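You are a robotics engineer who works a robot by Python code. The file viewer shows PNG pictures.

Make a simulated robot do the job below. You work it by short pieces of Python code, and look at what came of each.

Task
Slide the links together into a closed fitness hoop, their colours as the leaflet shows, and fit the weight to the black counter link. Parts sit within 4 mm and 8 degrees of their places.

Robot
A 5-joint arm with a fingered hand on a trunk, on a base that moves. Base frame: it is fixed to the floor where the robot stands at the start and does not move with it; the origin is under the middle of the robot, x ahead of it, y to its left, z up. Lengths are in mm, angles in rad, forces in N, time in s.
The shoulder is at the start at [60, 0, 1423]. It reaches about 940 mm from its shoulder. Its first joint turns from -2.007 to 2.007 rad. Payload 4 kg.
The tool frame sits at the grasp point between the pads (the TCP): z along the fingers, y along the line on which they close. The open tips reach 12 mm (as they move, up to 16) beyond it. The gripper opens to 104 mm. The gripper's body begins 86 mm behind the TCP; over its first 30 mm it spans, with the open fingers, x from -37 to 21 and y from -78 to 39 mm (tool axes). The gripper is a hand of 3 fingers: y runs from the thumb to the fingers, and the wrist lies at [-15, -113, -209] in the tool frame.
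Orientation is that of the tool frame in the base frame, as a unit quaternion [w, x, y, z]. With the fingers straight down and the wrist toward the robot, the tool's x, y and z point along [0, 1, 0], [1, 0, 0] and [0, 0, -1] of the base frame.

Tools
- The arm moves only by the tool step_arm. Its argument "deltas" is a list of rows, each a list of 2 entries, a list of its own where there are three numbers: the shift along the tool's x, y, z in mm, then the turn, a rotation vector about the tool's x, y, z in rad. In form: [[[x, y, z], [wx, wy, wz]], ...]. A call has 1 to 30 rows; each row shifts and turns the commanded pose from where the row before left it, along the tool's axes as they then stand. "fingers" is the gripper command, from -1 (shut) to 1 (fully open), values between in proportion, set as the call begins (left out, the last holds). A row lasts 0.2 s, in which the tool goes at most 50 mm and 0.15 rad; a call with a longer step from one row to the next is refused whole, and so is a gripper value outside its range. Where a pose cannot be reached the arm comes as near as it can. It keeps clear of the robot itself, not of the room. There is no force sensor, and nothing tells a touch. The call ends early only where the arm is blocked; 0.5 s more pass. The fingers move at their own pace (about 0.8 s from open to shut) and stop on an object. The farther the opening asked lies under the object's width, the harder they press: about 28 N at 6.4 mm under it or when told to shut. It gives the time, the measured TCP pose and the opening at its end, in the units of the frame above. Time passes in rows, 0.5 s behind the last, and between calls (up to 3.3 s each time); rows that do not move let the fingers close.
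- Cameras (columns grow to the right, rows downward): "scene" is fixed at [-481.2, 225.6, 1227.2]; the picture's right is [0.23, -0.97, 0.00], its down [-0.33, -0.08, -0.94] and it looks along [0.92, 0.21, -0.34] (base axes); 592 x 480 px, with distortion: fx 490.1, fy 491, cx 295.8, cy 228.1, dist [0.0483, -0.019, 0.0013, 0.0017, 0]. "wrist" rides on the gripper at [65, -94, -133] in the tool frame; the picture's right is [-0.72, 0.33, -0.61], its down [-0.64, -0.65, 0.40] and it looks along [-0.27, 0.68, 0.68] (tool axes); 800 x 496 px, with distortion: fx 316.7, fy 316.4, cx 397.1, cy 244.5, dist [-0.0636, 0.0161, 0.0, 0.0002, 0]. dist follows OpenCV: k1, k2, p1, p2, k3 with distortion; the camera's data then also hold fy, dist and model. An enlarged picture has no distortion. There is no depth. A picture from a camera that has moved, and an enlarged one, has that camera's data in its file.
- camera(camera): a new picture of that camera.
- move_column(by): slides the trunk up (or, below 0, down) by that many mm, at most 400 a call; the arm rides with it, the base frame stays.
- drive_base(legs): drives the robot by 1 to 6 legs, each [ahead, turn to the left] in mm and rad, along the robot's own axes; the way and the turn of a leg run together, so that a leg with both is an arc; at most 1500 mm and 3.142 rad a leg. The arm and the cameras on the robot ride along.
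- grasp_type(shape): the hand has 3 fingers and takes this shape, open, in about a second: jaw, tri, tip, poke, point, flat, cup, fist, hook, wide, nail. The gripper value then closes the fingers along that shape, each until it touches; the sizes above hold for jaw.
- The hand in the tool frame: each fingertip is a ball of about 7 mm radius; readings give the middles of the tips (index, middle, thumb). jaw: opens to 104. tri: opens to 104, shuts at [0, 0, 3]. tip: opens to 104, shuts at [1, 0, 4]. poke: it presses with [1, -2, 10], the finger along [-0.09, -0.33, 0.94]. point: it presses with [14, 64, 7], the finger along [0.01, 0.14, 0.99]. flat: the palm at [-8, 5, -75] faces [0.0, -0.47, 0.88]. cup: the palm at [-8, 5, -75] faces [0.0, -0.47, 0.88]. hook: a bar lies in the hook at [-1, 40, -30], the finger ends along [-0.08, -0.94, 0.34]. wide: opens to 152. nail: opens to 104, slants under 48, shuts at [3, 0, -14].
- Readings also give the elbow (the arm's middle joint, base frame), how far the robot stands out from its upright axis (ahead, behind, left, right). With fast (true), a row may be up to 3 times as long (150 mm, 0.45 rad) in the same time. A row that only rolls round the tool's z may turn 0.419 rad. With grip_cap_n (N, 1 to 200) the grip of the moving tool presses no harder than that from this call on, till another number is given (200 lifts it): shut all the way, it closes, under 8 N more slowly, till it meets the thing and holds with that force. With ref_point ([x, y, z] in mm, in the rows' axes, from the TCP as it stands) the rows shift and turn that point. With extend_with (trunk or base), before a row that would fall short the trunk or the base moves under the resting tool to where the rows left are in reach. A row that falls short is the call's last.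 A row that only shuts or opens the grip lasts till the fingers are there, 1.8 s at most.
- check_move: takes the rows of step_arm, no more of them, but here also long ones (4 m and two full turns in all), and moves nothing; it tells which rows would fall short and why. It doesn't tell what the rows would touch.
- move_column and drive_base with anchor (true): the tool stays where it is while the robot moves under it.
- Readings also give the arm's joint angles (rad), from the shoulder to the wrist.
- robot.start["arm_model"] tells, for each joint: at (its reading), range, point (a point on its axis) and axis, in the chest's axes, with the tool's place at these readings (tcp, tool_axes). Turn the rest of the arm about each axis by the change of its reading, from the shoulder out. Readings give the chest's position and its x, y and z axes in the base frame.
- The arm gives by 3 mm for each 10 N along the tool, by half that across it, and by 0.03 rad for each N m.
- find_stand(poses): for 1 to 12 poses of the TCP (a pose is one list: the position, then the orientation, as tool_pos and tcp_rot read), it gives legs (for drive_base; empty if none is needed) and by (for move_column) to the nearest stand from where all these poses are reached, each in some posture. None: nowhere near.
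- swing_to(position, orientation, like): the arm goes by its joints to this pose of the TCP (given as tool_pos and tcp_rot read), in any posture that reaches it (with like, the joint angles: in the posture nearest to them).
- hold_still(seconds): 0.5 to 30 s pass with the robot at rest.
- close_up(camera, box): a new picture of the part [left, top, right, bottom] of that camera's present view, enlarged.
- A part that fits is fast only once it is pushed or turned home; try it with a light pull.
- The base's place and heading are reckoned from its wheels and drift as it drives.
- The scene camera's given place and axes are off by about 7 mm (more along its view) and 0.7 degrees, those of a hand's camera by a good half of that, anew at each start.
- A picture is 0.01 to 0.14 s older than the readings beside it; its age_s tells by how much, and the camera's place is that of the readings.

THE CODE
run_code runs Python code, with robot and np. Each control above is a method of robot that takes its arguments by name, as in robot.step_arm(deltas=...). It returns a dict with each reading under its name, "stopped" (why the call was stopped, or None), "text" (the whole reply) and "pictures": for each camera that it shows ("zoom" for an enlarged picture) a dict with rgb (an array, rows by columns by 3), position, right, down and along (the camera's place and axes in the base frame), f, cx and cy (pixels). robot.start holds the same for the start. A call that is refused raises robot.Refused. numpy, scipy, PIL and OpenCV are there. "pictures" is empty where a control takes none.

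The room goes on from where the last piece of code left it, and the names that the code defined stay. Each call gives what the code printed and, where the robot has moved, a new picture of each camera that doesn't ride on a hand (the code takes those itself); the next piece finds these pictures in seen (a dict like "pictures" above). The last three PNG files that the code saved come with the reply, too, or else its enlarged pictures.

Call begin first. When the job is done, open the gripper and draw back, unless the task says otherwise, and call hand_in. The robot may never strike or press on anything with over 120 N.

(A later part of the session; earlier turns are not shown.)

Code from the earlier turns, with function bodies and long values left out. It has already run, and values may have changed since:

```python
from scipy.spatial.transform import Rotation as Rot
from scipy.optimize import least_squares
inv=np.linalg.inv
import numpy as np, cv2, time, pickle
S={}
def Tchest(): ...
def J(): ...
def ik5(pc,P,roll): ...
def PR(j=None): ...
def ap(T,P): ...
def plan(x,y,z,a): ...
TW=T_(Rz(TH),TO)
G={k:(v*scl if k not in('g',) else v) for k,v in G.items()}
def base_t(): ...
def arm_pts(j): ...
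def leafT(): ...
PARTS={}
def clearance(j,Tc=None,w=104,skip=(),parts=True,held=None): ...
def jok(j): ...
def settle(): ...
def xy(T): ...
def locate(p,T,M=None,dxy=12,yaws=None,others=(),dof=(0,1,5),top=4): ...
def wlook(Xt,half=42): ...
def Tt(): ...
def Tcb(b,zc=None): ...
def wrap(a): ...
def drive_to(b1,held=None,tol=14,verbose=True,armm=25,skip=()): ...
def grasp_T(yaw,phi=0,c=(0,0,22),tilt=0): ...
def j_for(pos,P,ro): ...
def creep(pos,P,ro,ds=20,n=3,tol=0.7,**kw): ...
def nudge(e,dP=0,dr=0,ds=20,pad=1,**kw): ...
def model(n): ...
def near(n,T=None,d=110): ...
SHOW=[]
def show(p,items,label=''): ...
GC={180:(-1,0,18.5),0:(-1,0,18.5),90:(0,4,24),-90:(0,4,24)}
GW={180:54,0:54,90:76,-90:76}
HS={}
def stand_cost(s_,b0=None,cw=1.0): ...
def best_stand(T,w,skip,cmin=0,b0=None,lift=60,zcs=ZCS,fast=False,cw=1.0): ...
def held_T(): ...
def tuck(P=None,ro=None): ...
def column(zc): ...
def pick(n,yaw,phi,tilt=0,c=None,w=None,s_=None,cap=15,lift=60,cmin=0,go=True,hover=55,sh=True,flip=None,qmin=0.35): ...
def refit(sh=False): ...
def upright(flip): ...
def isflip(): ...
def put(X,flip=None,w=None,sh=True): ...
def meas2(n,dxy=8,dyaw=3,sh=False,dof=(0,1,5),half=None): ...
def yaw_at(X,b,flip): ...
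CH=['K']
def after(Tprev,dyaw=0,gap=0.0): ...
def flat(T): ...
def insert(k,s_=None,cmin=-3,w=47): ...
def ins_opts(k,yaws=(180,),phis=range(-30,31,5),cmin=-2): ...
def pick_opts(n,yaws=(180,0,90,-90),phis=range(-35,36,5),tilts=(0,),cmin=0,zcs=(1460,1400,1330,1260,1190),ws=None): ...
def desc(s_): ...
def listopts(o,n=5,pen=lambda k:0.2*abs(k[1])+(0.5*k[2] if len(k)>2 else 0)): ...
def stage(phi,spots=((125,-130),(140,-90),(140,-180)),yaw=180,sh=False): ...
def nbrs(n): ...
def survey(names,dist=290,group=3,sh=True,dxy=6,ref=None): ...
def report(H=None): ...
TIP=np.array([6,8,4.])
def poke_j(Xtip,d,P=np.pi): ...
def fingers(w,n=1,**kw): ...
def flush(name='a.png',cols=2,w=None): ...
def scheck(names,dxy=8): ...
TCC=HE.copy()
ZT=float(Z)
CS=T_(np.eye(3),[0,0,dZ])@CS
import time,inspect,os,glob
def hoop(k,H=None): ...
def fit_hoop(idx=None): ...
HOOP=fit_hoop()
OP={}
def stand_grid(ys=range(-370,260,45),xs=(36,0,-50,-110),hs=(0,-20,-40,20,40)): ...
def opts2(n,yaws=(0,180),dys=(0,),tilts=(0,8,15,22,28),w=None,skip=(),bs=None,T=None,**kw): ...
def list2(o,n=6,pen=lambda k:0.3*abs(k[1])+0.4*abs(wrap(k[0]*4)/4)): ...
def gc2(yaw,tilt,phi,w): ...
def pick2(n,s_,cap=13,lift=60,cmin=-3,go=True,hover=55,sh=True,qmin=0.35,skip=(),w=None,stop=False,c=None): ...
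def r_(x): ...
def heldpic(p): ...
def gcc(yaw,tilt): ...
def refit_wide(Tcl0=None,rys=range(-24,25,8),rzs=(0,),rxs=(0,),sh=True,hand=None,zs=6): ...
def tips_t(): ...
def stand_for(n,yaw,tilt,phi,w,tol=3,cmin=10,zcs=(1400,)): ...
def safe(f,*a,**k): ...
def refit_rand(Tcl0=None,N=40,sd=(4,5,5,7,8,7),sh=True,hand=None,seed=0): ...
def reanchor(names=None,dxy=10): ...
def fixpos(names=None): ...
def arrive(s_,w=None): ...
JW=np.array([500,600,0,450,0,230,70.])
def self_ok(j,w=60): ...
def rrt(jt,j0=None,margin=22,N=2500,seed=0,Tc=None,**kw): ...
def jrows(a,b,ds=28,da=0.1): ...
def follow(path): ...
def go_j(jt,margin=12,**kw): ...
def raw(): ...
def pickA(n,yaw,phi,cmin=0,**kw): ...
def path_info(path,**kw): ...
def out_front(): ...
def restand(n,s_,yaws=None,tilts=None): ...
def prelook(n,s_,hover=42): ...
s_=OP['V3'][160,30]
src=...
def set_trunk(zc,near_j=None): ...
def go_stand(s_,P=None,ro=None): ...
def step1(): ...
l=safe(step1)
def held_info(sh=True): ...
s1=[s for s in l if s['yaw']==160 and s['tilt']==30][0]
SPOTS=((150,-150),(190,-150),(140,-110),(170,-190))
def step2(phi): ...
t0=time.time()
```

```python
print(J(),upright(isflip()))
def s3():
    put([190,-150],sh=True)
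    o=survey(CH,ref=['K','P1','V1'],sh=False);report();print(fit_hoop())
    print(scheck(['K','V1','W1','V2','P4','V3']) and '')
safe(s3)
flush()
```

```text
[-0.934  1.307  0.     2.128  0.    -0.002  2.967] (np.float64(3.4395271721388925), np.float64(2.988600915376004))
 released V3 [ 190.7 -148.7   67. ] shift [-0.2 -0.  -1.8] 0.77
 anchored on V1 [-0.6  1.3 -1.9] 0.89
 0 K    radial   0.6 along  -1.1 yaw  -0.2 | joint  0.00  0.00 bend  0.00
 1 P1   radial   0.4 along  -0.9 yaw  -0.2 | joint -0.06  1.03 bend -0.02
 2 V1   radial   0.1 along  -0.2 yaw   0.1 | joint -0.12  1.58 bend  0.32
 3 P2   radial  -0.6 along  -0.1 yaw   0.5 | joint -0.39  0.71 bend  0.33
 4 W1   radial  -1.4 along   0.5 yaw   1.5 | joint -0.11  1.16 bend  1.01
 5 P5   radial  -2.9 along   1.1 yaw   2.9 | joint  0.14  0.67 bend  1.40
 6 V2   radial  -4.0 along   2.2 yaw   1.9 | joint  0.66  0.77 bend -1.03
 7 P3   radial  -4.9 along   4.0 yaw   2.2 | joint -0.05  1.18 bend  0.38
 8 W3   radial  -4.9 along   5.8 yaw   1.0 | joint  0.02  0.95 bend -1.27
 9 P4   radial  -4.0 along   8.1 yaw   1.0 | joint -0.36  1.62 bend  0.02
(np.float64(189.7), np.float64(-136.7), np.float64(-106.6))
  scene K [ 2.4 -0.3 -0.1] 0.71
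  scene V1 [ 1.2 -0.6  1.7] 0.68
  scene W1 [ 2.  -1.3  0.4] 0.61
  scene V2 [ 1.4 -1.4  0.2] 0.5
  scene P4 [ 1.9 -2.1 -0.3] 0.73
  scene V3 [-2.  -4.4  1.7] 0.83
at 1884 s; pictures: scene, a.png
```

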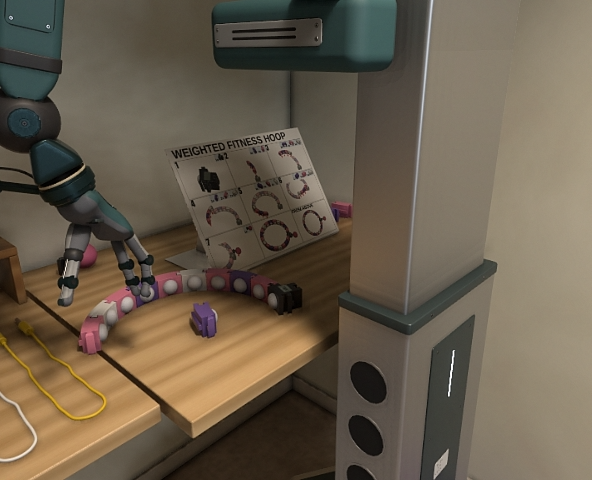

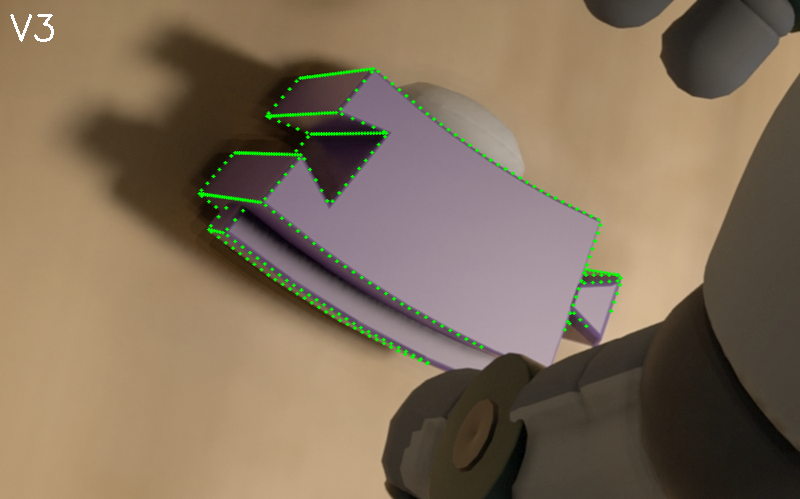

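```python
src='''
GAP=1.0;RH=G['Rm']+20*GAP/(2*np.pi)
def close_plan(lim=2.0):
    k=len(CH);m=21-k;Tp=PARTS[CH[-1]]
    def run(d):
        T=Tp;out=[]
        for i in range(m): T=after(T,d[i],GAP);out.append(T)
        return out
    def r(d):
        Ts=run(d);e=xy(inv(PARTS['K'])@Ts[-1])
        return np.r_[d*0.6,e[0]*2,e[1]*2,e[3]*2,[0.35*(np.hypot(*(T[:2,3]-HOOP[:2]))-RH) for T in Ts[:-1]]]
    s=least_squares(r,np.zeros(m),bounds=(-lim,lim));Ts=run(s.x)
    return s.x,Ts,xy(inv(PARTS['K'])@Ts[-1])[[0,1,3]]
_STEER={}
def steer(k,lim=1.5):
    key=(len(CH),round(PARTS[CH[-1]][0,3],3),round(PARTS['K'][0,3],3))
    if key not in _STEER: _STEER[key]=float(np.clip(close_plan()[0][0],-lim,lim))
    return _STEER[key]
_yaw_at=globals().get('_yaw_at',yaw_at)
def yaw_at(X,b,flip):
    P,ro=upright(flip);Tg=inv(held_T());Tc=Tcb(b);pos=np.array(X,float)
    for it in range(6):
        j=ik5(ap(inv(Tc),pos[None])[0],P,float(np.clip(ro,-2.975,2.975)))
        if not jok(j): return None
        T=Tc@arm_pts(j)[3]@inv(Tg);pos=pos+np.array(X)-T[:3,3]
    return xy(T)[3]
'''
open('lib24.py','w').write(src);exec(src)
HOOP=fit_hoop();print(HOOP);report()
d,Ts,e=close_plan();print(d.round(2),e.round(2),[T[:2,3].round().tolist() for T in Ts])
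PARTS['V3']=flat(plan(-3.5,-3.5,0,0)@PARTS['V3'])
t0=time.time()
if safe(pickA,'V3',180,-20)!='ERR': safe(insert,10)
print(time.time()-t0)
flush()
```

```text
(np.float64(189.2), np.float64(-136.5), np.float64(-106.6))
 0 K    radial  -2.5 along  -0.5 yaw  -1.5 | joint  0.00  0.00 bend  0.00
 1 P1   radial  -1.3 along   0.1 yaw  -1.5 | joint -0.06  1.03 bend -0.02
 2 V1   radial   0.0 along   0.9 yaw  -1.2 | joint -0.12  1.58 bend  0.32
 3 P2   radial   0.8 along   0.5 yaw  -0.8 | joint -0.39  0.71 bend  0.33
 4 W1   radial   1.2 along   0.3 yaw   0.2 | joint -0.11  1.16 bend  1.01
 5 P5   radial   0.6 along  -0.4 yaw   1.6 | joint  0.14  0.67 bend  1.40
 6 V2   radial   0.0 along  -0.7 yaw   0.6 | joint  0.66  0.77 bend -1.03
 7 P3   radial  -0.8 along  -0.4 yaw   0.9 | joint -0.05  1.18 bend  0.38
 8 W3   radial  -1.3 along  -0.1 yaw  -0.3 | joint  0.02  0.95 bend -1.27
 9 P4   radial  -1.2 along   1.0 yaw  -0.3 | joint -0.36  1.62 bend  0.02
[-0.38  0.14  0.23  0.14  0.07  0.12  0.28  0.44  0.35 -0.34 -1.94] [0.21 0.07 0.25] [[236.0, 24.0], [184.0, 31.0], [132.0, 22.0], [86.0, -2.0], [50.0, -40.0], [27.0, -87.0], [21.0, -139.0], [30.0, -191.0], [56.0, -236.0], [94.0, -272.0], [142.0, -294.0]]
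pick V3 180 -20 [ -36. -314.    0.] zc1400 f1 s355 cl70(P1) c1
base [ -36.675 -314.971   -0.476] asked [ -35.766 -313.776    0.   ] margin 77
 anchored on P1 [0.8 0.4 0.1] 0.65
 seen off by [-1.   0.1  2. ] 0.78
 phi -22.2 clear (67.14993350515738, 'P3')
 closed 35.8 moved [ 1.9 -0.2  0.4  0.4  0.  -0.1] 0.77
 lifted 34.2 slip [-0.9  0.7  0.1  1.  -0.1 -0.9] 0.88
insert stand [ -76. -280.    0.] zc 1400 flip 1 s 520 clear (34.50641605718408, 'W3') steer -0.3825662097273432
base [ -77.003 -279.371   -0.255] asked [ -76.147 -279.637    0.   ] margin 113
 anchored on P4 [ 0.8 -0.1  0.2] 0.86
 yaw off by 1.7
 yaw off by -0.2
 anchored on P4 [0.2 1.  0.1] 0.87
 yaw off by 0.2
  aligned [ 0.4   0.81  3.43  0.2   0.24 -0.06] its 3 0.83 0.73 225
  seated [  0.06   0.45 -37.52  -1.42  -0.55  -0.09] slip [-0.1 -0.2  0.  -0.9  0.1  0.8] prev moved [-1.1 -2.7  2.2] 0.84 0.87
 released V3 [233.6  19.2  73.5] shift [-0.8  0.1 -0.3] 0.78
DONE 10 V3 joint [-0.55  1.3  -0.79 -1.65] [0.8, 0.82] off the circle [-5.5  2.2  0.2]
121.38782024383545
at 1931 s; pictures: scene, a.png
```

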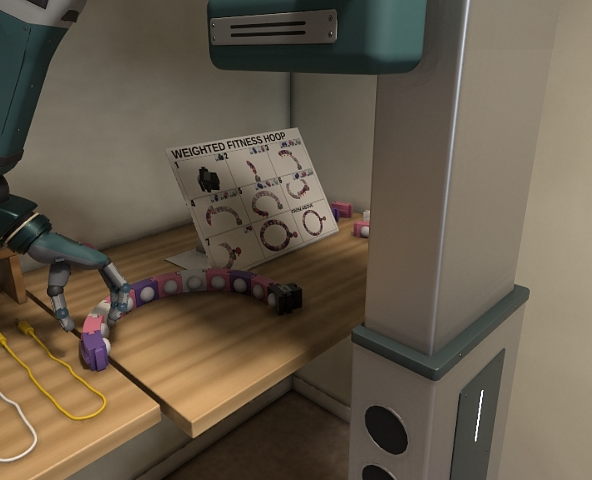

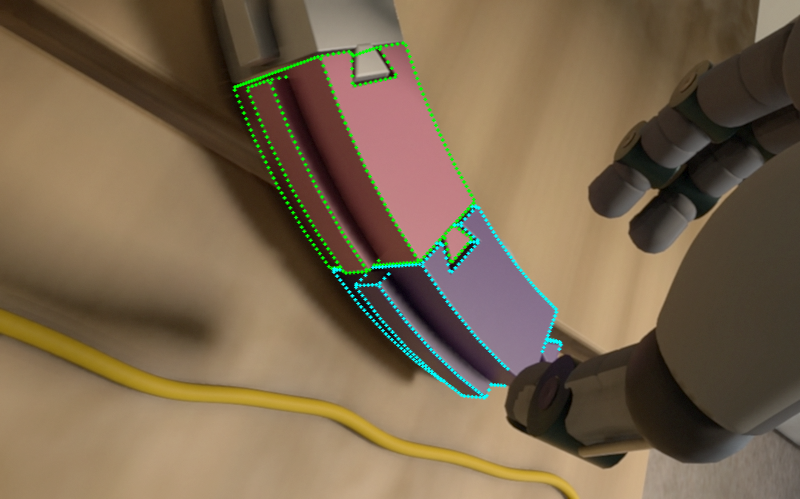

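```python
def s4():
    o=survey(CH[-4:][::-1],group=4,ref=['V2','P5'],sh=False);report()
    print(close_plan()[0].round(1))
safe(s4)
print({k:desc(v) for k,v in ins_opts(11,phis=range(-35,36,5)).items()})
o=pick_opts('P10',yaws=(180,),cmin=3);listopts(o,5)
flush()
```

```text
anchored on V2 [-1.7 -0.1 -0. ] 0.71
 0 K    radial  -2.5 along  -0.5 yaw  -1.5 | joint  0.00  0.00 bend  0.00
 1 P1   radial  -1.3 along   0.1 yaw  -1.5 | joint -0.06  1.03 bend -0.02
 2 V1   radial   0.0 along   0.9 yaw  -1.2 | joint -0.12  1.58 bend  0.32
 3 P2   radial   0.8 along   0.5 yaw  -0.8 | joint -0.39  0.71 bend  0.33
 4 W1   radial   1.2 along   0.3 yaw   0.2 | joint -0.11  1.16 bend  1.01
 5 P5   radial   0.6 along  -0.4 yaw   1.6 | joint  0.14  0.67 bend  1.40
 6 V2   radial   0.0 along  -0.7 yaw   0.6 | joint  0.66  0.77 bend -1.03
 7 P3   radial  -0.7 along  -0.6 yaw   0.7 | joint -0.02  0.99 bend  0.11
 8 W3   radial  -1.3 along  -0.7 yaw   0.3 | joint  0.15  0.53 bend -0.39
 9 P4   radial  -2.5 along  -1.1 yaw   1.9 | joint -0.10  0.13 bend  1.62
10 V3   radial  -4.0 along  -0.3 yaw   0.5 | joint -0.07  0.71 bend -1.42
[-2.  -0.6  0.6  0.9  0.8  0.7  0.6  0.3 -0.7 -2. ]
{(180, -35): '[   1. -174.    0.] zc1400 f1 s390 cl25(P4) c2', (180, -30): '[   5. -188.    0.] zc1400 f1 s390 cl28(P4) c2', (180, -25): '[  13. -203.    0.] zc1400 f1 s390 cl32(P4) c2', (180, -20): '[   9. -255.    0.] zc1400 f1 s430 cl35(P4) c4', (180, -15): '[  16. -308.    0.] zc1400 f1 s470 cl38(P4) c7', (180, -10): '[  36. -360.    0.] zc1400 f1 s510 cl40(P4) c16', (180, 10): '[ 15. 421. -20.] zc1400 f0 s270 cl44(P4) c17', (180, 15): '[-33. 392.   0.] zc1400 f0 s270 cl44(P4) c17', (180, 20): '[-75. 382.   0.] zc1400 f0 s270 cl45(P4) c15', (180, 25): '[-112.  372.    0.] zc1400 f0 s270 cl45(P4) c14', (180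, 30): '[-145.  361.    0.] zc1400 f0 s270 cl45(P4) c14', (180, 35): '[-174.  351.    0.] zc1400 f0 s270 cl46(P4) c13'}
    (180, 10, 0) [ -64. -323.    0.] zc1260 f1 s590 cl28(W2) c4
    (180, 15, 0) [ -96. -355.    0.] zc1260 f1 s590 cl28(W2) c5
    (180, 20, 0) [-106. -349.  -40.] zc1260 f1 s590 cl27(W2) c7
    (180, 25, 0) [-139. -342.  -60.] zc1190 f1 s630 cl26(W2) c11
    (180, 30, 0) [-152. -374.  -60.] zc1190 f1 s630 cl26(leaf) c20
at 1933 s; pictures: scene, a.png
```

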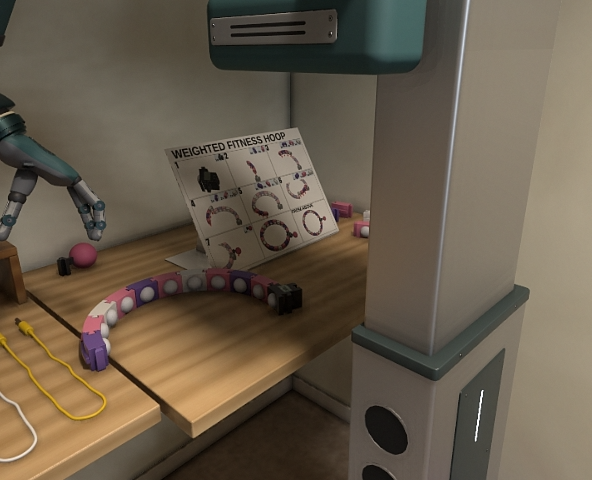

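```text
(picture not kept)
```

```python
src='''
def poke(n,dist,y=0,sh=False,tol=0.45,zt=19.0,xs=None,cmin=1,g0=12.0):
    """move link n radially by dist (+ outward)"""
    sg=np.sign(dist);T0_=PARTS[n].copy();d=T0_[:3,0]*sg
    xs=xs if xs is not None else (-23 if sg>0 else (G['kx'] if n=='K' else 17.9))
    if sg>0: y=0
    X=ap(T0_,np.array([[xs-sg*(7+g0),y,zt]]))[0];j=poke_j(X,d)
    if not jok(j): raise RuntimeError('poke out of reach %s'%j)
    cl=clearance(j,w=6,skip=('table',n)+nbrs(n))
    if cl[0]<cmin: raise RuntimeError('poke too near %s'%(cl,))
    if S['grip_width']>12: fingers(6)
    P,ro=PR(j);pos=(inv(TW)@Tchest()@arm_pts(j)[3])[:3,3]
    go_j(j_for(pos+[0,0,42],P,ro),margin=6);settle()
    T1,q,p=meas2(n,dxy=8,dyaw=3)
    if q['q']<0.45: show(p,[(model(n),T1)],'?');raise RuntimeError('link not seen')
    pos=pos+T1[:3,3]-T0_[:3,3];creep(pos,P,ro,n=2,ds=15,tol=1.2)
    T2,q,p=meas2(n,dxy=8,dyaw=3);dd=(T2[:3,3]-T1[:3,3])@d;T1=T2 if q['q']>0.5 else T1;Tn=T1
    gapf=lambda:(ap(inv(T1)@Tt(),TIP[None])[0][0]-xs)*-sg-7
    moved=0;step=2.0;touch=None;oth=[]
    for it in range(24):
        nudge(d*step,ds=1.5,pad=1)
        p=wlook(Tn[:3,3]+[0,0,20],42)
        Tn2,q=locate(p,Tn,model(n),dxy=4.8,yaws=np.radians([-3,0,3]),others=near(n,T0_),top=3)
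        if q['q']<0.4: print(' lost',q);break
        Tn=Tn2;moved=(Tn[:3,3]-T1[:3,3])@d
        if touch is None and moved>0.5: touch=gapf()+moved
        if abs(dist)-moved<tol or gapf()+moved<-5: break
        step=float(np.clip((abs(dist)-moved)*0.85,0.5,3 if touch is not None else 2))
    if sh: show(p,[(model(n),Tn)],'poke')
    nudge(-d*5);nudge([0,0,45],ds=20)
    PARTS[n]=flat(T0_@inv(T1)@Tn);print(' poked',n,'asked %.1f moved %.1f'%(dist,moved*sg),'turn %.1f'%wrap(xy(Tn)[3]-xy(T1)[3]),'steps',it+1,'touch at gap',touch,'shift on the way down %.1f'%dd)
'''
open('lib25.py','w').write(src);exec(src)
def s5():
    poke('V3',3.2,sh=True)
    o=survey(CH[-6:][::-1],group=3,sh=False);report()
    print(close_plan()[0].round(1))
safe(s5)
flush()
```

```text
poked V3 asked 3.2 moved 3.5 turn 1.5 steps 7 touch at gap 10.11997342403395 shift on the way down -1.1
 0 K    radial  -2.5 along  -0.5 yaw  -1.5 | joint  0.00  0.00 bend  0.00
 1 P1   radial  -1.3 along   0.1 yaw  -1.5 | joint -0.06  1.03 bend -0.02
 2 V1   radial   0.0 along   0.9 yaw  -1.2 | joint -0.12  1.58 bend  0.32
 3 P2   radial   0.8 along   0.5 yaw  -0.8 | joint -0.39  0.71 bend  0.33
 4 W1   radial   1.2 along   0.3 yaw   0.2 | joint -0.11  1.16 bend  1.01
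 5 P5   radial   1.7 along  -1.0 yaw   1.2 | joint  1.20  0.26 bend  1.00
 6 V2   radial   0.5 along  -1.5 yaw   0.3 | joint -0.08  0.82 bend -0.88
 7 P3   radial  -0.3 along  -1.5 yaw   0.8 | joint  0.16  1.03 bend  0.52
 8 W3   radial  -0.3 along  -0.5 yaw  -1.1 | joint  0.31  1.80 bend -1.91
 9 P4   radial   0.4 along  -0.5 yaw  -0.5 | joint  0.06  1.09 bend  0.56
10 V3   radial  -0.2 along  -0.8 yaw   1.2 | joint -0.25  0.69 bend  1.72
[-1.7 -0.6  0.   0.3  0.4  0.5  0.5  0.4 -0.3 -1.9]
at 1953 s; pictures: scene, a.png
```

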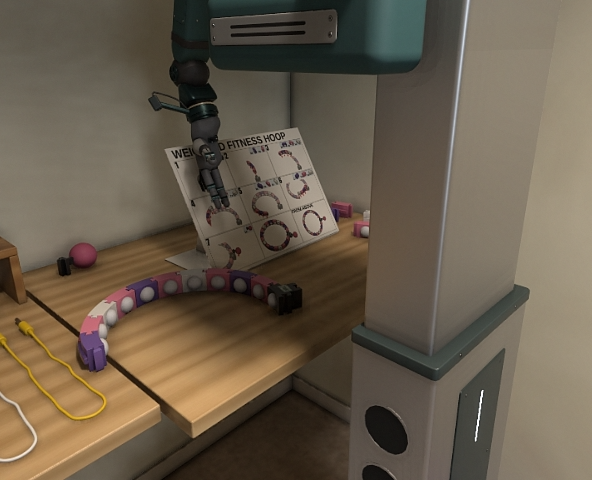

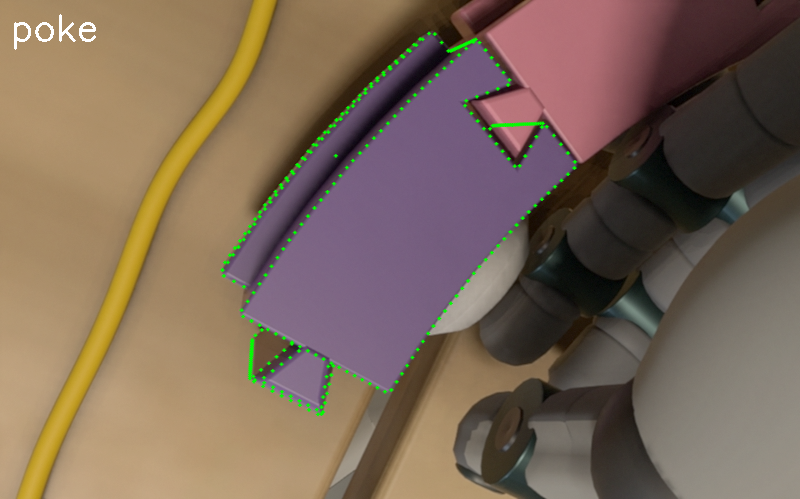

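```python
bs=stand_grid(ys=list(range(-360,-100,30)),xs=(30,0,-40,-80))
OP['P6']=opts2('P6',yaws=(180,),dys=(0,-8,-14,-20),tilts=(20,24,28,30),bs=bs,cmin=3,lift=35,w=56);list2(OP['P6'],8,pen=lambda k:0.3*abs(k[1])+0.3*abs(k[0]-185))
```

```text
(166, 30) phi -23 [ -40. -330.  -20.] zc1400 f0 s531 cl20(leaf) c3 j3 1.02
    (160, 28) phi -24 [ -40. -330.    0.] zc1400 f0 s526 cl18(leaf) c2 j3 1.03
    (160, 30) phi -18 [ -40. -330.    0.] zc1400 f0 s551 cl30(leaf) c1 j3 0.90
    (166, 28) phi -23 [ -80. -360.  -40.] zc1330 f0 s572 cl13(leaf) c16 j3 1.01
    (172, 30) phi -25 [ -80. -360.  -40.] zc1330 f0 s565 cl7(leaf) c25 j3 1.06
at 1953 s; pictures: none, as the robot has not moved
```

```python
src='''
def fetch(n,s_,yaws=None,tilts=None,cmin=5,hover=45):
    arrive(s_);l=restand(n,s_);prelook(n,max(l,key=lambda s:s['cl'][0]) if l else s_)
    l=restand(n,s_,yaws,tilts)
    s1=min(l,key=lambda s:max(0,20-s['cl'][0])+0.2*abs(s['yaw']-s_['yaw'])+0.3*s['tilt']+0.1*abs(s['phi']));print(' take',s1['yaw'],s1['tilt'])
    pick2(n,s1,go=False,hover=hover,lift=35,cmin=cmin,sh=False);held_info()
'''
open('lib23.py','a').write(src);exec(src)
safe(fetch,'P6',OP['P6'][160,30],yaws=(160,163),tilts=(28,30))
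flush()
```

```text
base [ -42.291 -331.326    0.335] asked [ -40. -330.    0.] margin 61
 anchored on K [ 1.  -1.  -0.1] 0.79
  from here 160 30 -18 [ -43. -331.    0.] zc1400 f0 s555 cl30(leaf) c1
 way in ([[188.0, -329.0, 902.0], [381.0, -153.0, 987.0], [570.0, -271.0, 956.0], [597.0, -475.0, 853.0]], (11.03451450118829, 'P6'))
 look from [ 583. -320.  925.] (43.14655180940963, 'back')
 anchored on P6 [-4.1  1.2  0. ] 0.81
  from here 160 28 -24 [ -40. -331.    0.] zc1399 f0 s527 cl18(leaf) c0
  from here 160 30 -18 [ -40. -331.    0.] zc1399 f0 s552 cl30(leaf) c0
  from here 163 28 -30 [ -40. -331.    0.] zc1399 f0 s505 cl-1(leaf) c29
  from here 163 30 -21 [ -40. -331.    0.] zc1399 f0 s538 cl24(leaf) c0
 take 160 30
 seen off by [0.5 0.6 0.1] 0.76
 phi -17.8 clear (26.93490565645152, 'leaf')
 tips z [ 7.8  9.7 33.3] 35.6
 closed 33.1 moved [  1.4   1.7   0.7  -1.3  -5.3 -24.7] 0.76 tips [[-19.0, -18.0, 10.0], [-27.0, -1.0, 13.0], [18.0, -9.0, 29.0]]
 lifted 33.1 slip [-0.1 -0.1 -0.6 -1.1 -0.8 -0.3] 0.8 tips [[-19.0, -18.0, 11.0], [-27.0, -2.0, 12.0], [18.0, -10.0, 30.0]]
 lifted 33.1 slip [-0.3  0.  -0.8 -1.  -0.9 -0.2] 0.77 tips [[-19.0, -18.0, 11.0], [-27.0, -2.0, 12.0], [18.0, -10.0, 30.0]]
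 held at [ 596.2 -482.3  814.7] [-136.    -6.3   -1.3]
  33.1 [-0.   0.  -0.  -0.  -0.   0.1] {'q': 0.81, 'rms': 0.092, 'n': 205}
at 1984 s; pictures: scene, a.png
```

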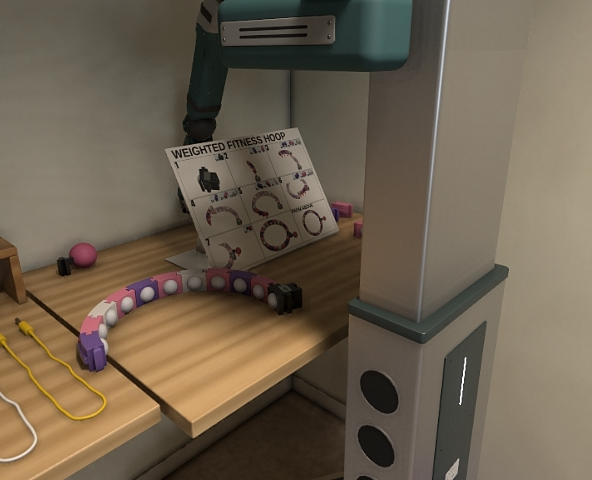

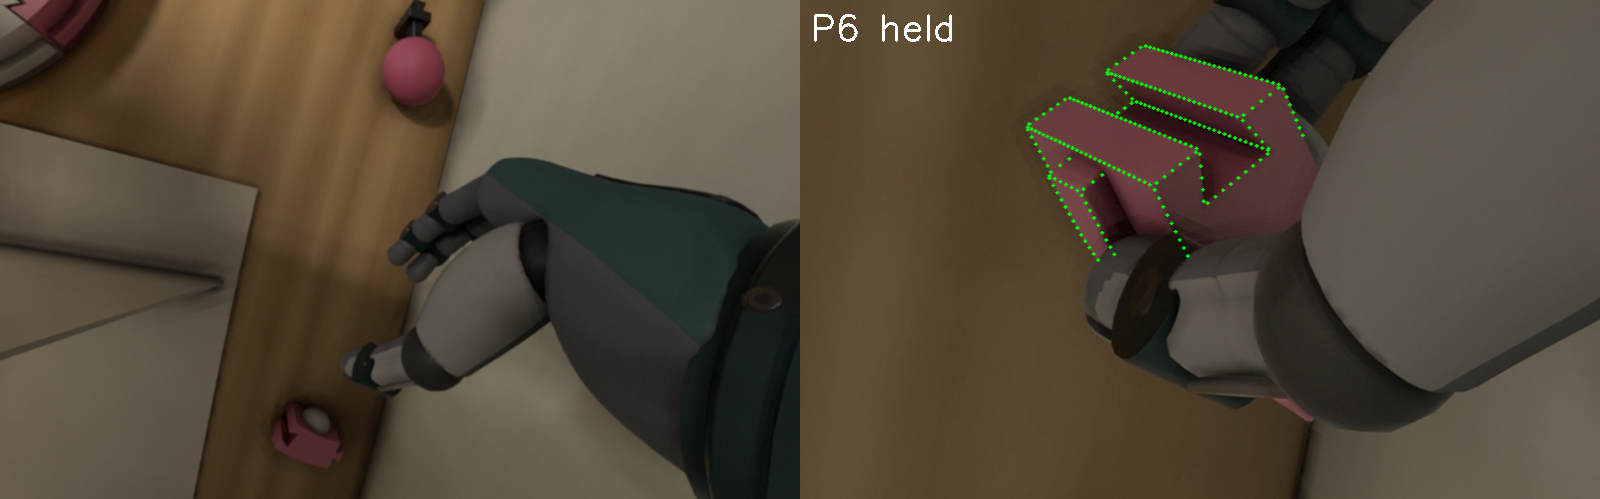

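```python
src='''
_stand_cost=globals().get('_stand_cost',stand_cost)
def stand_cost(s_,b0=None,cw=1.0): return _stand_cost(s_,b0,cw)+max(0,abs(s_['j'][6])-2.7)*60
def step2(phi):
    n=HS['n'];out_front();set_trunk(1400);stage(phi,spots=SPOTS,sh=False);pick(n,180,phi,sh=False)
'''
open('lib24.py','a').write(src);exec(src)
t0=time.time()
if safe(step2,-24)!='ERR': safe(insert,11)
print(time.time()-t0)
flush()
```

```text
way out ([[593.0, -469.0, 837.0], [594.0, -400.0, 857.0], [602.0, -227.0, 964.0], [327.0, -175.0, 918.0], [249.0, -258.0, 900.0]], (24.004154791792416, 'back'))
 held 31.6 [ 0.2  0.5  1.4  2.3 -0.6  0.9] 0.81
stage at [ 150. -150.   90.] [ -20. -336.    0.] zc1400 f1 s270 cl56(K) c0 [  -2. -347.    0.] zc1400 f1 s350 cl68(K) c1
place stand [ -20. -336.    0.] zc 1400 flip 1 s 270 clear (55.79718114494851, 'K')
base [ -20.081 -333.851    0.314] asked [ -20.401 -335.663    0.   ] margin 58
 anchored on V1 [ 3.4 -1.3 -0.5] 0.66
 yaw off by -5.8
 yaw off by 0.3
 released P6 [ 148.8 -149.4   92. ] shift [-1.2  0.9 -0.4] 0.89
pick P6 stand [   8. -341.    0.] zc 1400 flip 1 s 340 clear (68.39876555359064, 'K')
base [  12.544 -341.049    0.71 ] asked [   7.962 -340.666    0.   ] margin 41
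 seen off by [ 0.6 -1.1  0. ] 0.76
 phi -23.5 clear (68.34675285854674, 'K')
 closed 36.3 moved [ 1.4 -0.3  0.4  0.1 -0.1 -1. ] 0.8
 lifted 34.3 slip [-1.   0.1 -0.3  0.9  0.2 -0.2] 0.86
insert stand [ -19. -327.   10.] zc 1400 flip 1 s 505 clear (32.82399291664845, 'P4') steer -1.5
base [ -17.281 -325.627   10.005] asked [ -18.631 -326.584   10.   ] margin 47
 anchored on V3 [-4.3  2.1  1.3] 0.82
 yaw off by -0.0
  aligned [ 0.14  1.13  3.46 -0.36  0.12  0.11] its 14 0.75 0.74 242
  seated [ -0.08   1.57 -37.52  -0.08   0.48   0.32] slip [-0.   0.6  0.   0.4  0.1  0.3] prev moved [-0.2 -0.8 -0.2] 0.89 0.86
 released P6 [184.3  28.7  92.7] shift [-0.5  0.4  0.4] 0.76
DONE 11 P6 joint [-0.4   1.36 -0.49  0.41] [0.83, 0.66] off the circle [-2.3  1.1  1.4]
225.2362835407257
at 2063 s; pictures: scene, a.png
```

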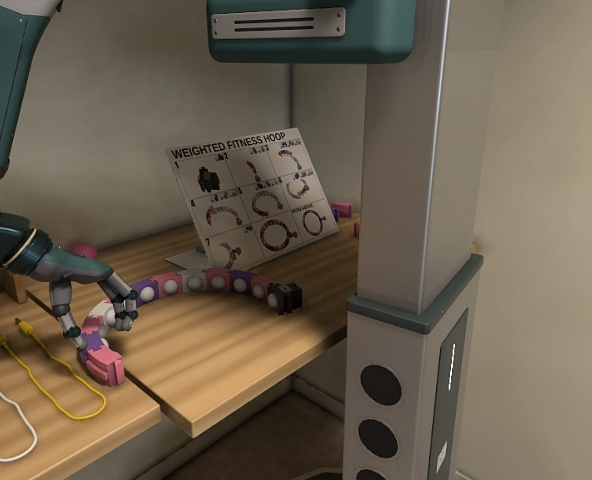

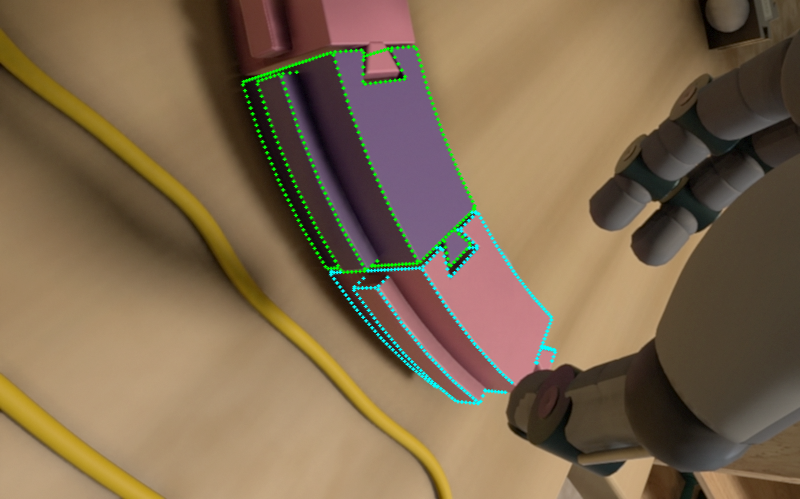

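```python
for k,v in ins_opts(12,phis=range(-35,36,5)).items(): print(k,desc(v))
o=pick_opts('W2',yaws=(180,),cmin=3)
for k,v in o.items(): print(k,desc(v))
```

```text
(180, -35) [   8. -249.    0.] zc1400 f1 s430 cl25(V3) c6
(180, -30) [  10. -301.    0.] zc1400 f1 s470 cl28(V3) c7
(180, -25) [  21. -354.    0.] zc1400 f1 s510 cl32(V3) c12
(180, -10) [ 34. 359.   0.] zc1400 f0 s230 cl40(V3) c20
(180, -5) [ -5. 370. -20.] zc1400 f0 s230 cl41(V3) c17
(180, 0) [-52. 336.   0.] zc1400 f0 s230 cl43(V3) c16
(180, 5) [-111.  355.    0.] zc1400 f0 s270 cl44(V3) c14
(180, 10) [-155.  335.    0.] zc1400 f0 s270 cl45(V3) c13
(180, 15) [-195.  313.    0.] zc1400 f0 s270 cl45(V3) c12
(180, 20) [-230.  290.    0.] zc1400 f0 s270 cl45(V3) c12
(180, 25) [-262.  268.    0.] zc1400 f0 s270 cl45(V3) c11
(180, 30) [-290.  247.    0.] zc1400 f0 s270 cl45(V3) c11
(180, 35) [-281.  206.    0.] zc1400 f0 s230 cl46(V3) c10
(180, -10, 0) [ 25. -95.   0.] zc1190 f0 s630 cl14(right) c22
(180, -5, 0) [   4. -275.    0.] zc1400 f0 s470 cl12(right) c12
(180, 0, 0) [ -42. -342.    0.] zc1400 f0 s430 cl10(right) c13
(180, 5, 0) [-123. -345.    0.] zc1400 f0 s470 cl8(right) c18
(180, 10, 0) [-203. -336.  -20.] zc1400 f0 s510 cl6(right) c23
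(180, 15, 0) [-230. -351.  -60.] zc1400 f0 s510 cl4(right) c29
at 2063 s; pictures: none, as the robot has not moved
```

```python
src='''
def pickA(n,yaw,phi,tilt=0,cmin=0,**kw):
    """standard pick with a new anchor after the drive"""
    s_=best_stand(PARTS[n]@grasp_T(yaw,phi,GC[yaw],tilt),GW[yaw],(n,),cmin=cmin);s_['w']=GW[yaw]
    print('pick',n,yaw,phi,desc(s_));arrive(s_)
    pick(n,yaw,phi,tilt,go=False,flip=s_['flip'],sh=False,cmin=cmin,**kw)
'''
open('lib21.py','a').write(src);exec(src)
t0=time.time()
if safe(pickA,'W2',180,4,tilt=5,cmin=8)!='ERR':
    s_=best_stand(after(PARTS[CH[-1]],steer(12),0.4)@inv(held_T()),46,(CH[-1],));print(desc(s_))
    safe(held_info)
print(time.time()-t0)
flush()
```

```text
ERR TypeError("'NoneType' object does not support item assignment") [('safe', 69), ('pickA', 4)]
0.5473072528839111
at 2063 s; pictures: a.png
```

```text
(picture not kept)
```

```python
for tilt in (-6,-3,0,3):
    for phi in (0,4,8):
        s_=best_stand(PARTS['W2']@grasp_T(180,phi,GC[180],tilt),54,('W2',),cmin=0);print(tilt,phi,desc(s_) if s_ else None)
```

```text
-6 0 [ -45. -336.    0.] zc1400 f0 s415 cl14(right) c7
-6 4 [ -95. -349.    0.] zc1400 f0 s430 cl13(right) c10
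-6 8 [-164. -341.    0.] zc1400 f0 s475 cl11(right) c14
-3 0 [ -47. -333.    0.] zc1400 f0 s430 cl12(right) c10
-3 4 [-100. -347.    0.] zc1400 f0 s445 cl10(right) c14
-3 8 [-172. -341.    0.] zc1400 f0 s490 cl9(right) c17
0 0 [ -49. -329.    0.] zc1400 f0 s445 cl10(right) c13
0 4 [-106. -345.    0.] zc1400 f0 s460 cl8(right) c17
0 8 [-180. -342.    0.] zc1400 f0 s505 cl7(right) c21
3 0 [ -44. -339.    0.] zc1400 f0 s445 cl8(right) c16
3 4 [-111. -345.    0.] zc1400 f0 s475 cl6(right) c20
3 8 [-190. -345.    0.] zc1400 f0 s520 cl5(right) c24
at 2063 s; pictures: none, as the robot has not moved
```

```python
t0=time.time()
if safe(pickA,'W2',180,2,tilt=-2,cmin=6)!='ERR':
    s_=best_stand(after(PARTS[CH[-1]],steer(12),0.4)@inv(held_T()),46,(CH[-1],));print(desc(s_))
    safe(held_info)
print(time.time()-t0)
flush()
```

```text
pick W2 180 2 [ -68. -349.    0.] zc1400 f0 s430 cl10(right) c13
base [ -72.588 -349.962    0.434] asked [ -68.497 -348.856    0.   ] margin 42
 anchored on K [-3.7  1.7 -1.1] 0.79
 seen off by [-2.2  1.9  0.2] 0.7
 phi 1.9 clear (10.440817029072605, 'right')
 closed 36.2 moved [-1.9  0.3 -0.2 -0.1 -1.3 -0.6] 0.7
 lifted 35.7 slip [ 0.5 -0.   0.3  0.7  0.8 -0.3] 0.76
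[-86. 353.   0.] zc1400 f0 s250 cl43(V3) c20
 held at [ 292.4 -809.2  840.9] [118.3  -0.4   0.5]
  35.7 [ 0.  -0.   0.1  0.   0.1 -0. ] {'q': 0.76, 'rms': 0.112, 'n': 215}
42.59944939613342
at 2084 s; pictures: scene, a.png
```

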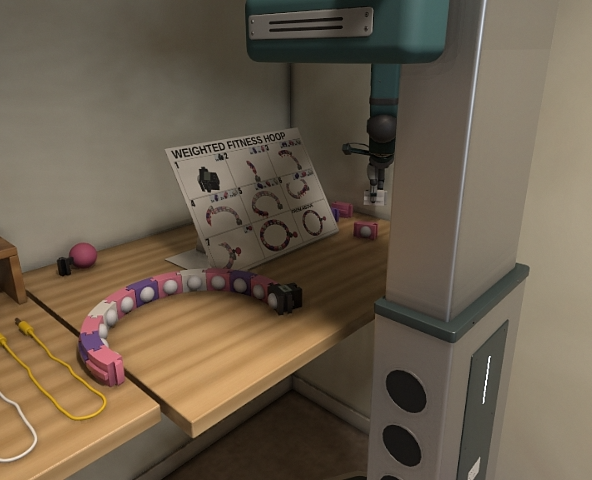

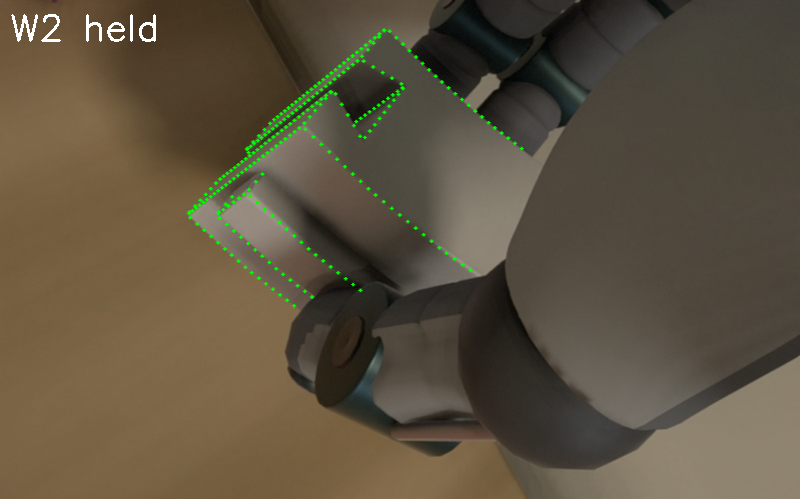

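```python
t0=time.time()
safe(insert,12)
print(time.time()-t0)
flush()
```

```text
insert stand [-86. 353.   0.] zc 1400 flip 0 s 250 clear (43.46983646848038, 'V3') steer -1.5
base [-85.377 352.14   -0.29 ] asked [-86.381 353.016   0.   ] margin 128
 anchored on P6 [-5.3 -4.6  0.2] 0.7
 yaw off by 0.1
  aligned [ 0.26  1.25  2.77 -1.96 -0.36  0.1 ] its 9 0.74 0.63 222
  seated [  0.79  -0.04 -36.7   -1.86  -1.02   0.07] slip [-0.5 -0.3  0.  -0.6 -0.  -0.2] prev moved [ 0.7 -1.6 -0.1] 0.78 0.89
 released W2 [133.1  18.8 108.2] shift [-1.6  1.2 -0.6] 0.71
DONE 12 W2 joint [-0.15  0.74 -0.31 -1.83] [0.69, 0.73] off the circle [-2.5  1.5 -1.2]
110.40691661834717
at 2123 s; pictures: scene, a.png
```

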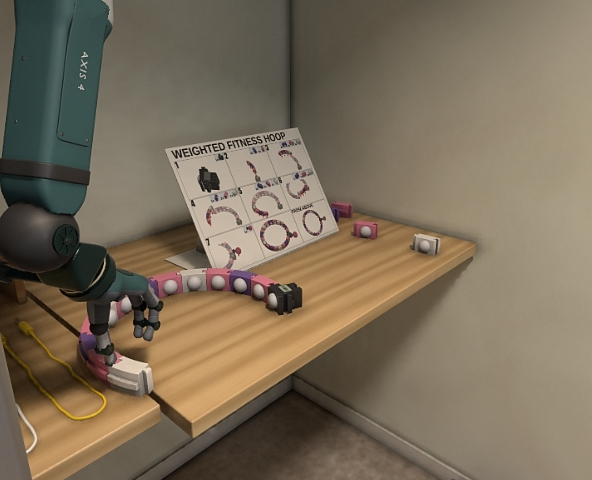

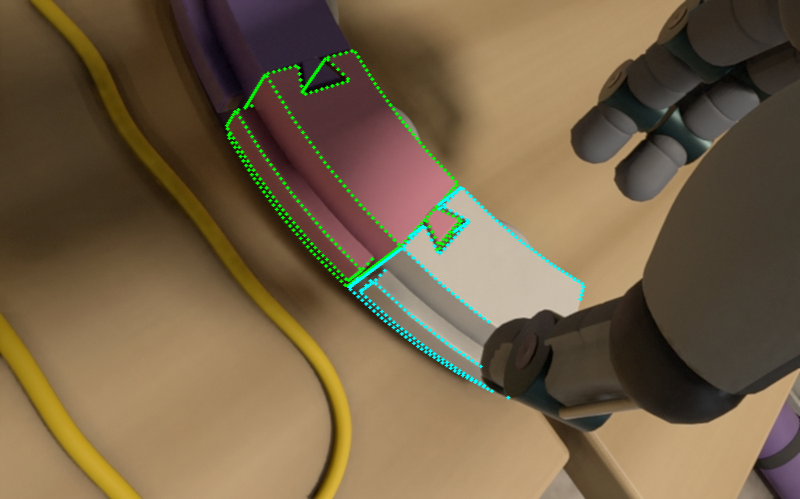

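```python
t0=time.time()
print({k[1]:desc(v) for k,v in ins_opts(13,phis=(10,15,20)).items()})
if safe(pickA,'P10',180,12,cmin=6)!='ERR': safe(insert,13)
print(time.time()-t0)
flush()
```

```text
{10: '[-280.  236.    0.] zc1400 f0 s270 cl44(P6) c10', 15: '[-280.  180.    0.] zc1400 f0 s230 cl44(P6) c9', 20: '[-306.  152.    0.] zc1400 f0 s230 cl44(P6) c9'}
pick P10 180 12 [ -62. -345.  -10.] zc1330 f1 s565 cl31(right) c22
base [ -63.504 -343.008  -10.038] asked [ -61.529 -344.699  -10.   ] margin 49
 anchored on K [ 7.5  0.3 -0.3] 0.67
base [ -62.483 -345.638   -9.743]
 seen off by [-3.4  0.8 -0.3] 0.78
 phi 12.1 clear (30.93862174512219, 'right')
 closed 34.9 moved [-1.5  0.7  0.3 -0.1 -0.7 -1.3] 0.88
 lifted 34.2 slip [0.3 0.1 0.  0.  0.4 0.1] 0.9
insert stand [-293.  217.    0.] zc 1330 flip 0 s 265 clear (42.57404701680963, 'P6') steer -0.7970773708426332
base [-289.666  211.444    0.589] asked [-292.639  216.649    0.   ] margin 269
 anchored on W2 [ 5.7 -8.5  0.9] 0.62
 yaw off by 0.8
  aligned [ 0.    1.12  3.38 -0.72  0.57 -0.02] its 3 0.75 0.68 231
  seated [ -0.41   0.12 -37.62  -0.54  -0.52   0.62] slip [-0.1 -0.   0.1 -0.9  0.9  0.2] prev moved [-0.1  0.4  0.1] 0.86 0.8
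 released P10 [ 87.7  -4.5 125.9] shift [0.3 0.6 0.2] 0.81
DONE 13 P10 joint [ 0.25  0.45 -0.06 -0.25] [0.65, 0.72] off the circle [-0.9  0.5 -1.5]
145.26241254806519
at 2199 s; pictures: scene, a.png
```

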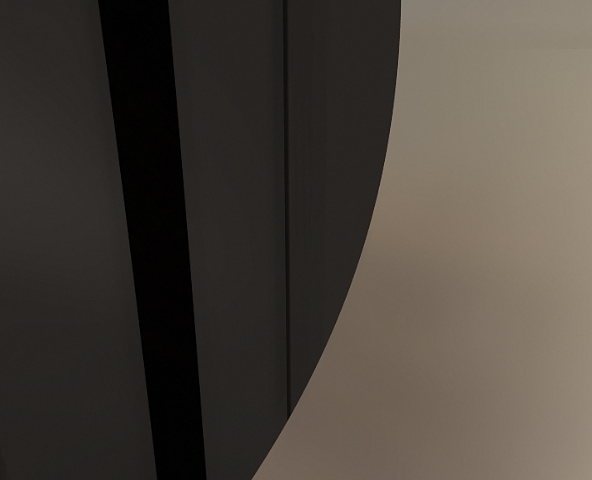

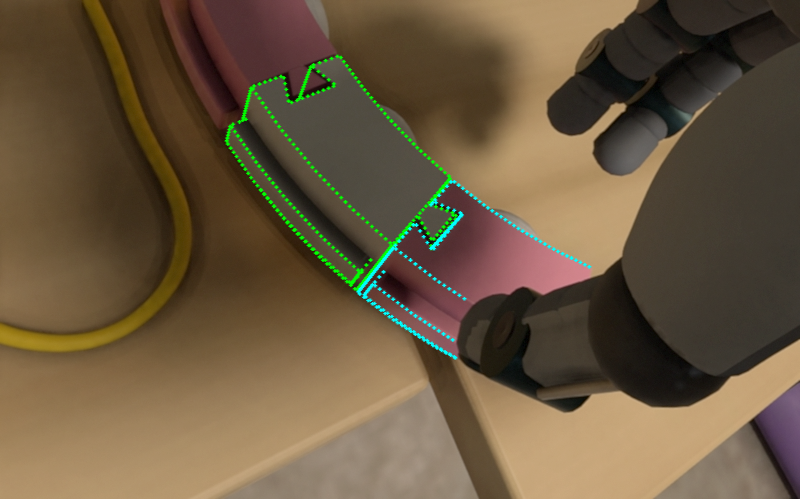

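```python
print(CS[:3,3])
bs=stand_grid(ys=list(range(-360,-100,30))+list(range(-90,100,45)),xs=(30,0,-40,-80,-130))
t0=time.time()
for n in ['V4','P7','P8','V5','P9']:
    OP[n]=opts2(n,yaws=(180,),dys=(0,-10,-20,-28,10,20,30),tilts=(-8,0,10,18,24,30,34),bs=bs,cmin=-3,lift=35);print(n,xy(PARTS[n])[[0,1,3]].round(),round(time.time()-t0));list2(OP[n],6,pen=lambda k:0.3*abs(k[1])+0.3*abs(k[0]-185))
    o=opts2(n,yaws=(0,90,-90),dys=(0,-10,10),tilts=(-8,0,8,15),bs=bs,cmin=-1,lift=35);list2(o,4);OP[n].update(o)
```

```text
[-442.811  280.873 1230.966]
V4 [ 600. -692. -108.] 2
    (152, 34) phi -16 [ -40. -330.    0.] zc1190 f0 s643 cl23(back) c15 j3 0.88
    (210, 34) phi 4 [  30. -300.    0.] zc1190 f1 s642 cl16(back) c23 j3 0.90
    (160, 34) phi -19 [ -80. -360.  -40.] zc1190 f0 s650 cl12(leaf) c32 j3 0.82
    (200, 34) phi 5 [  30. -300.    0.] zc1190 f1 s653 cl5(back) c42 j3 0.79
    (152, 30) phi -27 [ -80. -360.  -40.] zc1260 f0 s619 cl-2(leaf) c50 j3 0.89
    (90, 8) phi -11 [   0. -300.    0.] zc1330 f0 s583 cl3(leaf) c34 j3 0.91
    (80, 8) phi -7 [  30. -270.    0.] zc1330 f0 s581 cl8(back) c32 j3 0.93
    (80, 15) phi -3 [   0. -330.    0.] zc1260 f0 s599 cl6(back) c32 j3 1.04
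    (90, 15) phi -7 [   0. -330.    0.] zc1330 f0 s597 cl2(back) c37 j3 0.84
P7 [ 603. -778.  128.] 17
    (180, 18) phi 4 [  30. -360.    0.] zc1260 f0 s617 cl24(leaf) c20 j3 0.91
    (170, 18) phi 9 [  30. -360.    0.] zc1260 f0 s608 cl19(leaf) c20 j3 0.97
    (180, 24) phi 3 [  30. -360.    0.] zc1190 f0 s643 cl21(back) c22 j3 0.88
    (190, 18) phi 1 [  30. -360.    0.] zc1260 f0 s622 cl15(back) c24 j3 0.87
    (170, 24) phi 6 [  30. -360.    0.] zc1190 f0 s635 cl16(back) c24 j3 0.94
    (152, 24) phi 13 [  30. -360.    0.] zc1260 f0 s611 cl20(back) c20 j3 0.96
P8 [ 508. -773.   26.] 21
    (210, 34) phi 13 [   0. -240.    0.] zc1190 f0 s643 cl5(P9) c34 j3 0.88
    (180, 34) phi -8 [ -80. -360.  -40.] zc1190 f1 s660 cl2(right) c48 j3 0.73
    (170, 34) phi -6 [ -40. -360.  -20.] zc1260 f1 s620 cl-1(right) c46 j3 0.92
    (160, 34) phi -5 [ -40. -330.    0.] zc1190 f1 s643 cl-1(right) c44 j3 0.89
    (210, 30) phi 24 [  30. -150.    0.] zc1190 f0 s655 cl-3(leaf) c52 j3 0.72
    (-90, 15) phi 11 [ -80. -330.    0.] zc1260 f0 s610 cl17(leaf) c14 j3 0.95
    (-100, 15) phi 18 [ -80. -330.  -20.] zc1330 f0 s580 cl17(leaf) c16 j3 0.91
    (-80, 15) phi 5 [ -40. -330.  -20.] zc1330 f0 s581 cl16(leaf) c17 j3 0.96
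    (90, 15) phi 11 [  30. -360.    0.] zc1190 f1 s653 cl17(right) c26 j3 0.76
V5 [ 405. -752.  -84.] 40
    (170, 24) phi 19 [   0. -330.    0.] zc1260 f1 s617 cl10(leaf) c27 j3 0.88
    (160, 30) phi 15 [   0. -330.    0.] zc1260 f1 s598 cl11(plate) c24 j3 1.05
    (180, 18) phi 20 [   0. -360.    0.] zc1260 f1 s610 cl7(leaf) c34 j3 0.92
    (152, 30) phi 26 [   0. -330.    0.] zc1190 f1 s640 cl12(plate) c25 j3 0.86
    (160, 24) phi 28 [  30. -330.    0.] zc1190 f1 s631 cl11(P9) c32 j3 0.93
    (190, 10) phi 17 [   0. -330.    0.] zc1190 f1 s643 cl1(P9) c43 j3 0.82
    (80, 15) phi -16 [-130. -360.  -40.] zc1330 f0 s533 cl-1(leaf) c46 j3 1.23
P9 [ 410. -814.  100.] 66
    (200, 0) phi 10 [-130. -330.    0.] zc1330 f0 s561 cl-2(V5) c42 j3 0.98
    (210, 0) phi 3 [-130. -330.  -20.] zc1330 f0 s556 cl-1(V5) c41 j3 1.03
    (210, 10) phi -0 [ -80. -330.    0.] zc1330 f0 s574 cl0(right) c38 j3 0.97
    (160, 10) phi 27 [   0. -240.    0.] zc1330 f0 s543 cl-2(right) c41 j3 1.06
    (200, 10) phi -0 [   0. -240.    0.] zc1260 f0 s600 cl-3(right) c44 j3 1.01
    (210, -8) phi 3 [-130. -330.    0.] zc1330 f0 s540 cl-2(V5) c42 j3 1.06
    (-100, 8) phi -35 [-130. -330.  -20.] zc1330 f0 s528 cl18(V5) c13 j3 1.15
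    (-100, 15) phi -29 [-130. -330.    0.] zc1330 f0 s574 cl18(P8) c12 j3 0.94
    (-100, 0) phi -38 [-130. -360.  -40.] zc1330 f0 s480 cl18(V5) c18 j3 1.32
    (-90, 15) phi -36 [-130. -360.  -40.] zc1330 f0 s517 cl7(V5) c34 j3 1.23
at 2199 s; pictures: none, as the robot has not moved
```

```python
src='''
def wproj(P,C=None):
    C=Tt()@TCC if C is None else C;Pc=ap(inv(C),np.array(P,float));x=Pc[:,0]/Pc[:,2];y=Pc[:,1]/Pc[:,2];r2=x*x+y*y;g=1-0.0636*r2+0.0161*r2*r2
    return np.c_[316.7*x*g+397.1,316.4*y*g+244.5],(Pc[:,2]>10)&(r2<2.2)
def raw(env=True):
    im=robot.camera(camera='wrist')['pictures']['wrist']['rgb'].copy();im=(255*(im/255.)**0.7).astype(np.uint8)
    if env:
        T,la,lb=leafT();c=ap(T,np.array([[0,0,0],[la,0,0],[la,lb,0],[0,lb,0.]]))
        segs=[(c[i],c[(i+1)%4]) for i in range(4)]+[([678,-875,ZT],[678,0,ZT]),([15,-875,ZT],[678,-875,ZT]),([15,-875,ZT],[15,-4,ZT]),([15,-4,ZT],[678,-4,ZT]),([678,-875,ZT],[678,-875,1100])]
        for a,b in segs:
            uv,ok=wproj(np.linspace(a,b,50))
            for u in uv[ok]: cv2.circle(im,(int(u[0]*16),int(u[1]*16)),16,(0,255,0),-1,cv2.LINE_AA,4)
    SHOW.append(cv2.resize(im,(800,499)))
'''
open('lib26.py','w').write(src);exec(src)
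bs=stand_grid(ys=(-360,-345,-330,-315),xs=(30,15,0,-20,-40))
o=opts2('V5',yaws=(180,),dys=(0,-5,-10,-15,-20),tilts=(18,21,24,27,30),bs=bs,cmin=6,lift=35,w=54,zcs=(1330,1295,1260,1225,1190));list2(o,10,pen=lambda k:0)
OP['V5']=o
```

```text
(160, 27) phi 22 [  15. -330.    0.] zc1260 f1 s615 cl13(plate) c21 j3 0.90
    (160, 30) phi 16 [   0. -345.    0.] zc1330 f1 s590 cl12(plate) c22 j3 0.89
    (165, 27) phi 19 [   0. -345.    0.] zc1295 f1 s602 cl12(plate) c23 j3 0.90
    (165, 24) phi 23 [  15. -330.    0.] zc1225 f1 s622 cl11(P9) c26 j3 0.93
    (170, 24) phi 19 [  15. -345.    0.] zc1295 f1 s596 cl10(leaf) c26 j3 0.94
    (160, 24) phi 30 [  15. -330.    0.] zc1190 f1 s647 cl12(P9) c28 j3 0.77
    (170, 21) phi 23 [  15. -330.    0.] zc1225 f1 s625 cl9(P9) c29 j3 0.90
    (175, 21) phi 20 [   0. -345.    0.] zc1260 f1 s614 cl8(P9) c29 j3 0.89
    (165, 30) phi 16 [ -40. -345.  -20.] zc1295 f1 s604 cl8(leaf) c29 j3 0.91
    (170, 27) phi 19 [ -40. -345.  -20.] zc1260 f1 s616 cl9(leaf) c29 j3 0.90
at 2199 s; pictures: none, as the robot has not moved
```

```python
s_=OP['V5'][165,27]
def step1():
    arrive(s_);l=restand('V5',s_);prelook('V5',l[0] if l else s_);return restand('V5',s_,yaws=(160,165,170),tilts=(24,27,30))
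l=safe(step1)
flush()
```

```text
base [  -1.468 -345.617   -0.852] asked [   0. -345.    0.] margin 46
 no anchor on P2 [-8.5  4.9  2.4] 0.36
 anchored on P2 [-16.3  -0.8  -1. ] 0.58
base [  -5.224 -349.851    0.163]
  from here 165 27 19 [   1. -350.    0.] zc1297 f1 s599 cl12(plate) c9
 way in ([[486.0, -131.0, 902.0], [474.0, -65.0, 940.0], [480.0, -714.0, 1132.0], [342.0, -718.0, 1059.0], [399.0, -814.0, 906.0], [410.0, -767.0, 862.0], [405.0, -747.0, 852.0]], (7.689658779449514, 'V5'))
 look from [ 378. -774.  993.] (30.544165444704078, 'leaf')
 anchored on V5 [-1.2  1.3  0.3] 0.81
  from here 160 27 25 [   4. -349.   -0.] zc1297 f1 s619 cl13(plate) c11
  from here 160 30 16 [   4. -349.   -0.] zc1297 f1 s584 cl12(plate) c9
  from here 165 24 26 [   4. -349.   -0.] zc1297 f1 s624 cl11(P9) c16
  from here 165 27 19 [   4. -349.   -0.] zc1297 f1 s596 cl12(plate) c9
  from here 165 30 13 [   4. -349.   -0.] zc1297 f1 s569 cl3(leaf) c23
  from here 170 24 20 [   4. -349.   -0.] zc1297 f1 s603 cl10(P9) c13
  from here 170 27 15 [   4. -349.   -0.] zc1297 f1 s581 cl3(leaf) c23
  from here 170 30 10 [   4. -349.   -0.] zc1297 f1 s558 cl-5(leaf) c35
at 2249 s; pictures: scene, a.png
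```

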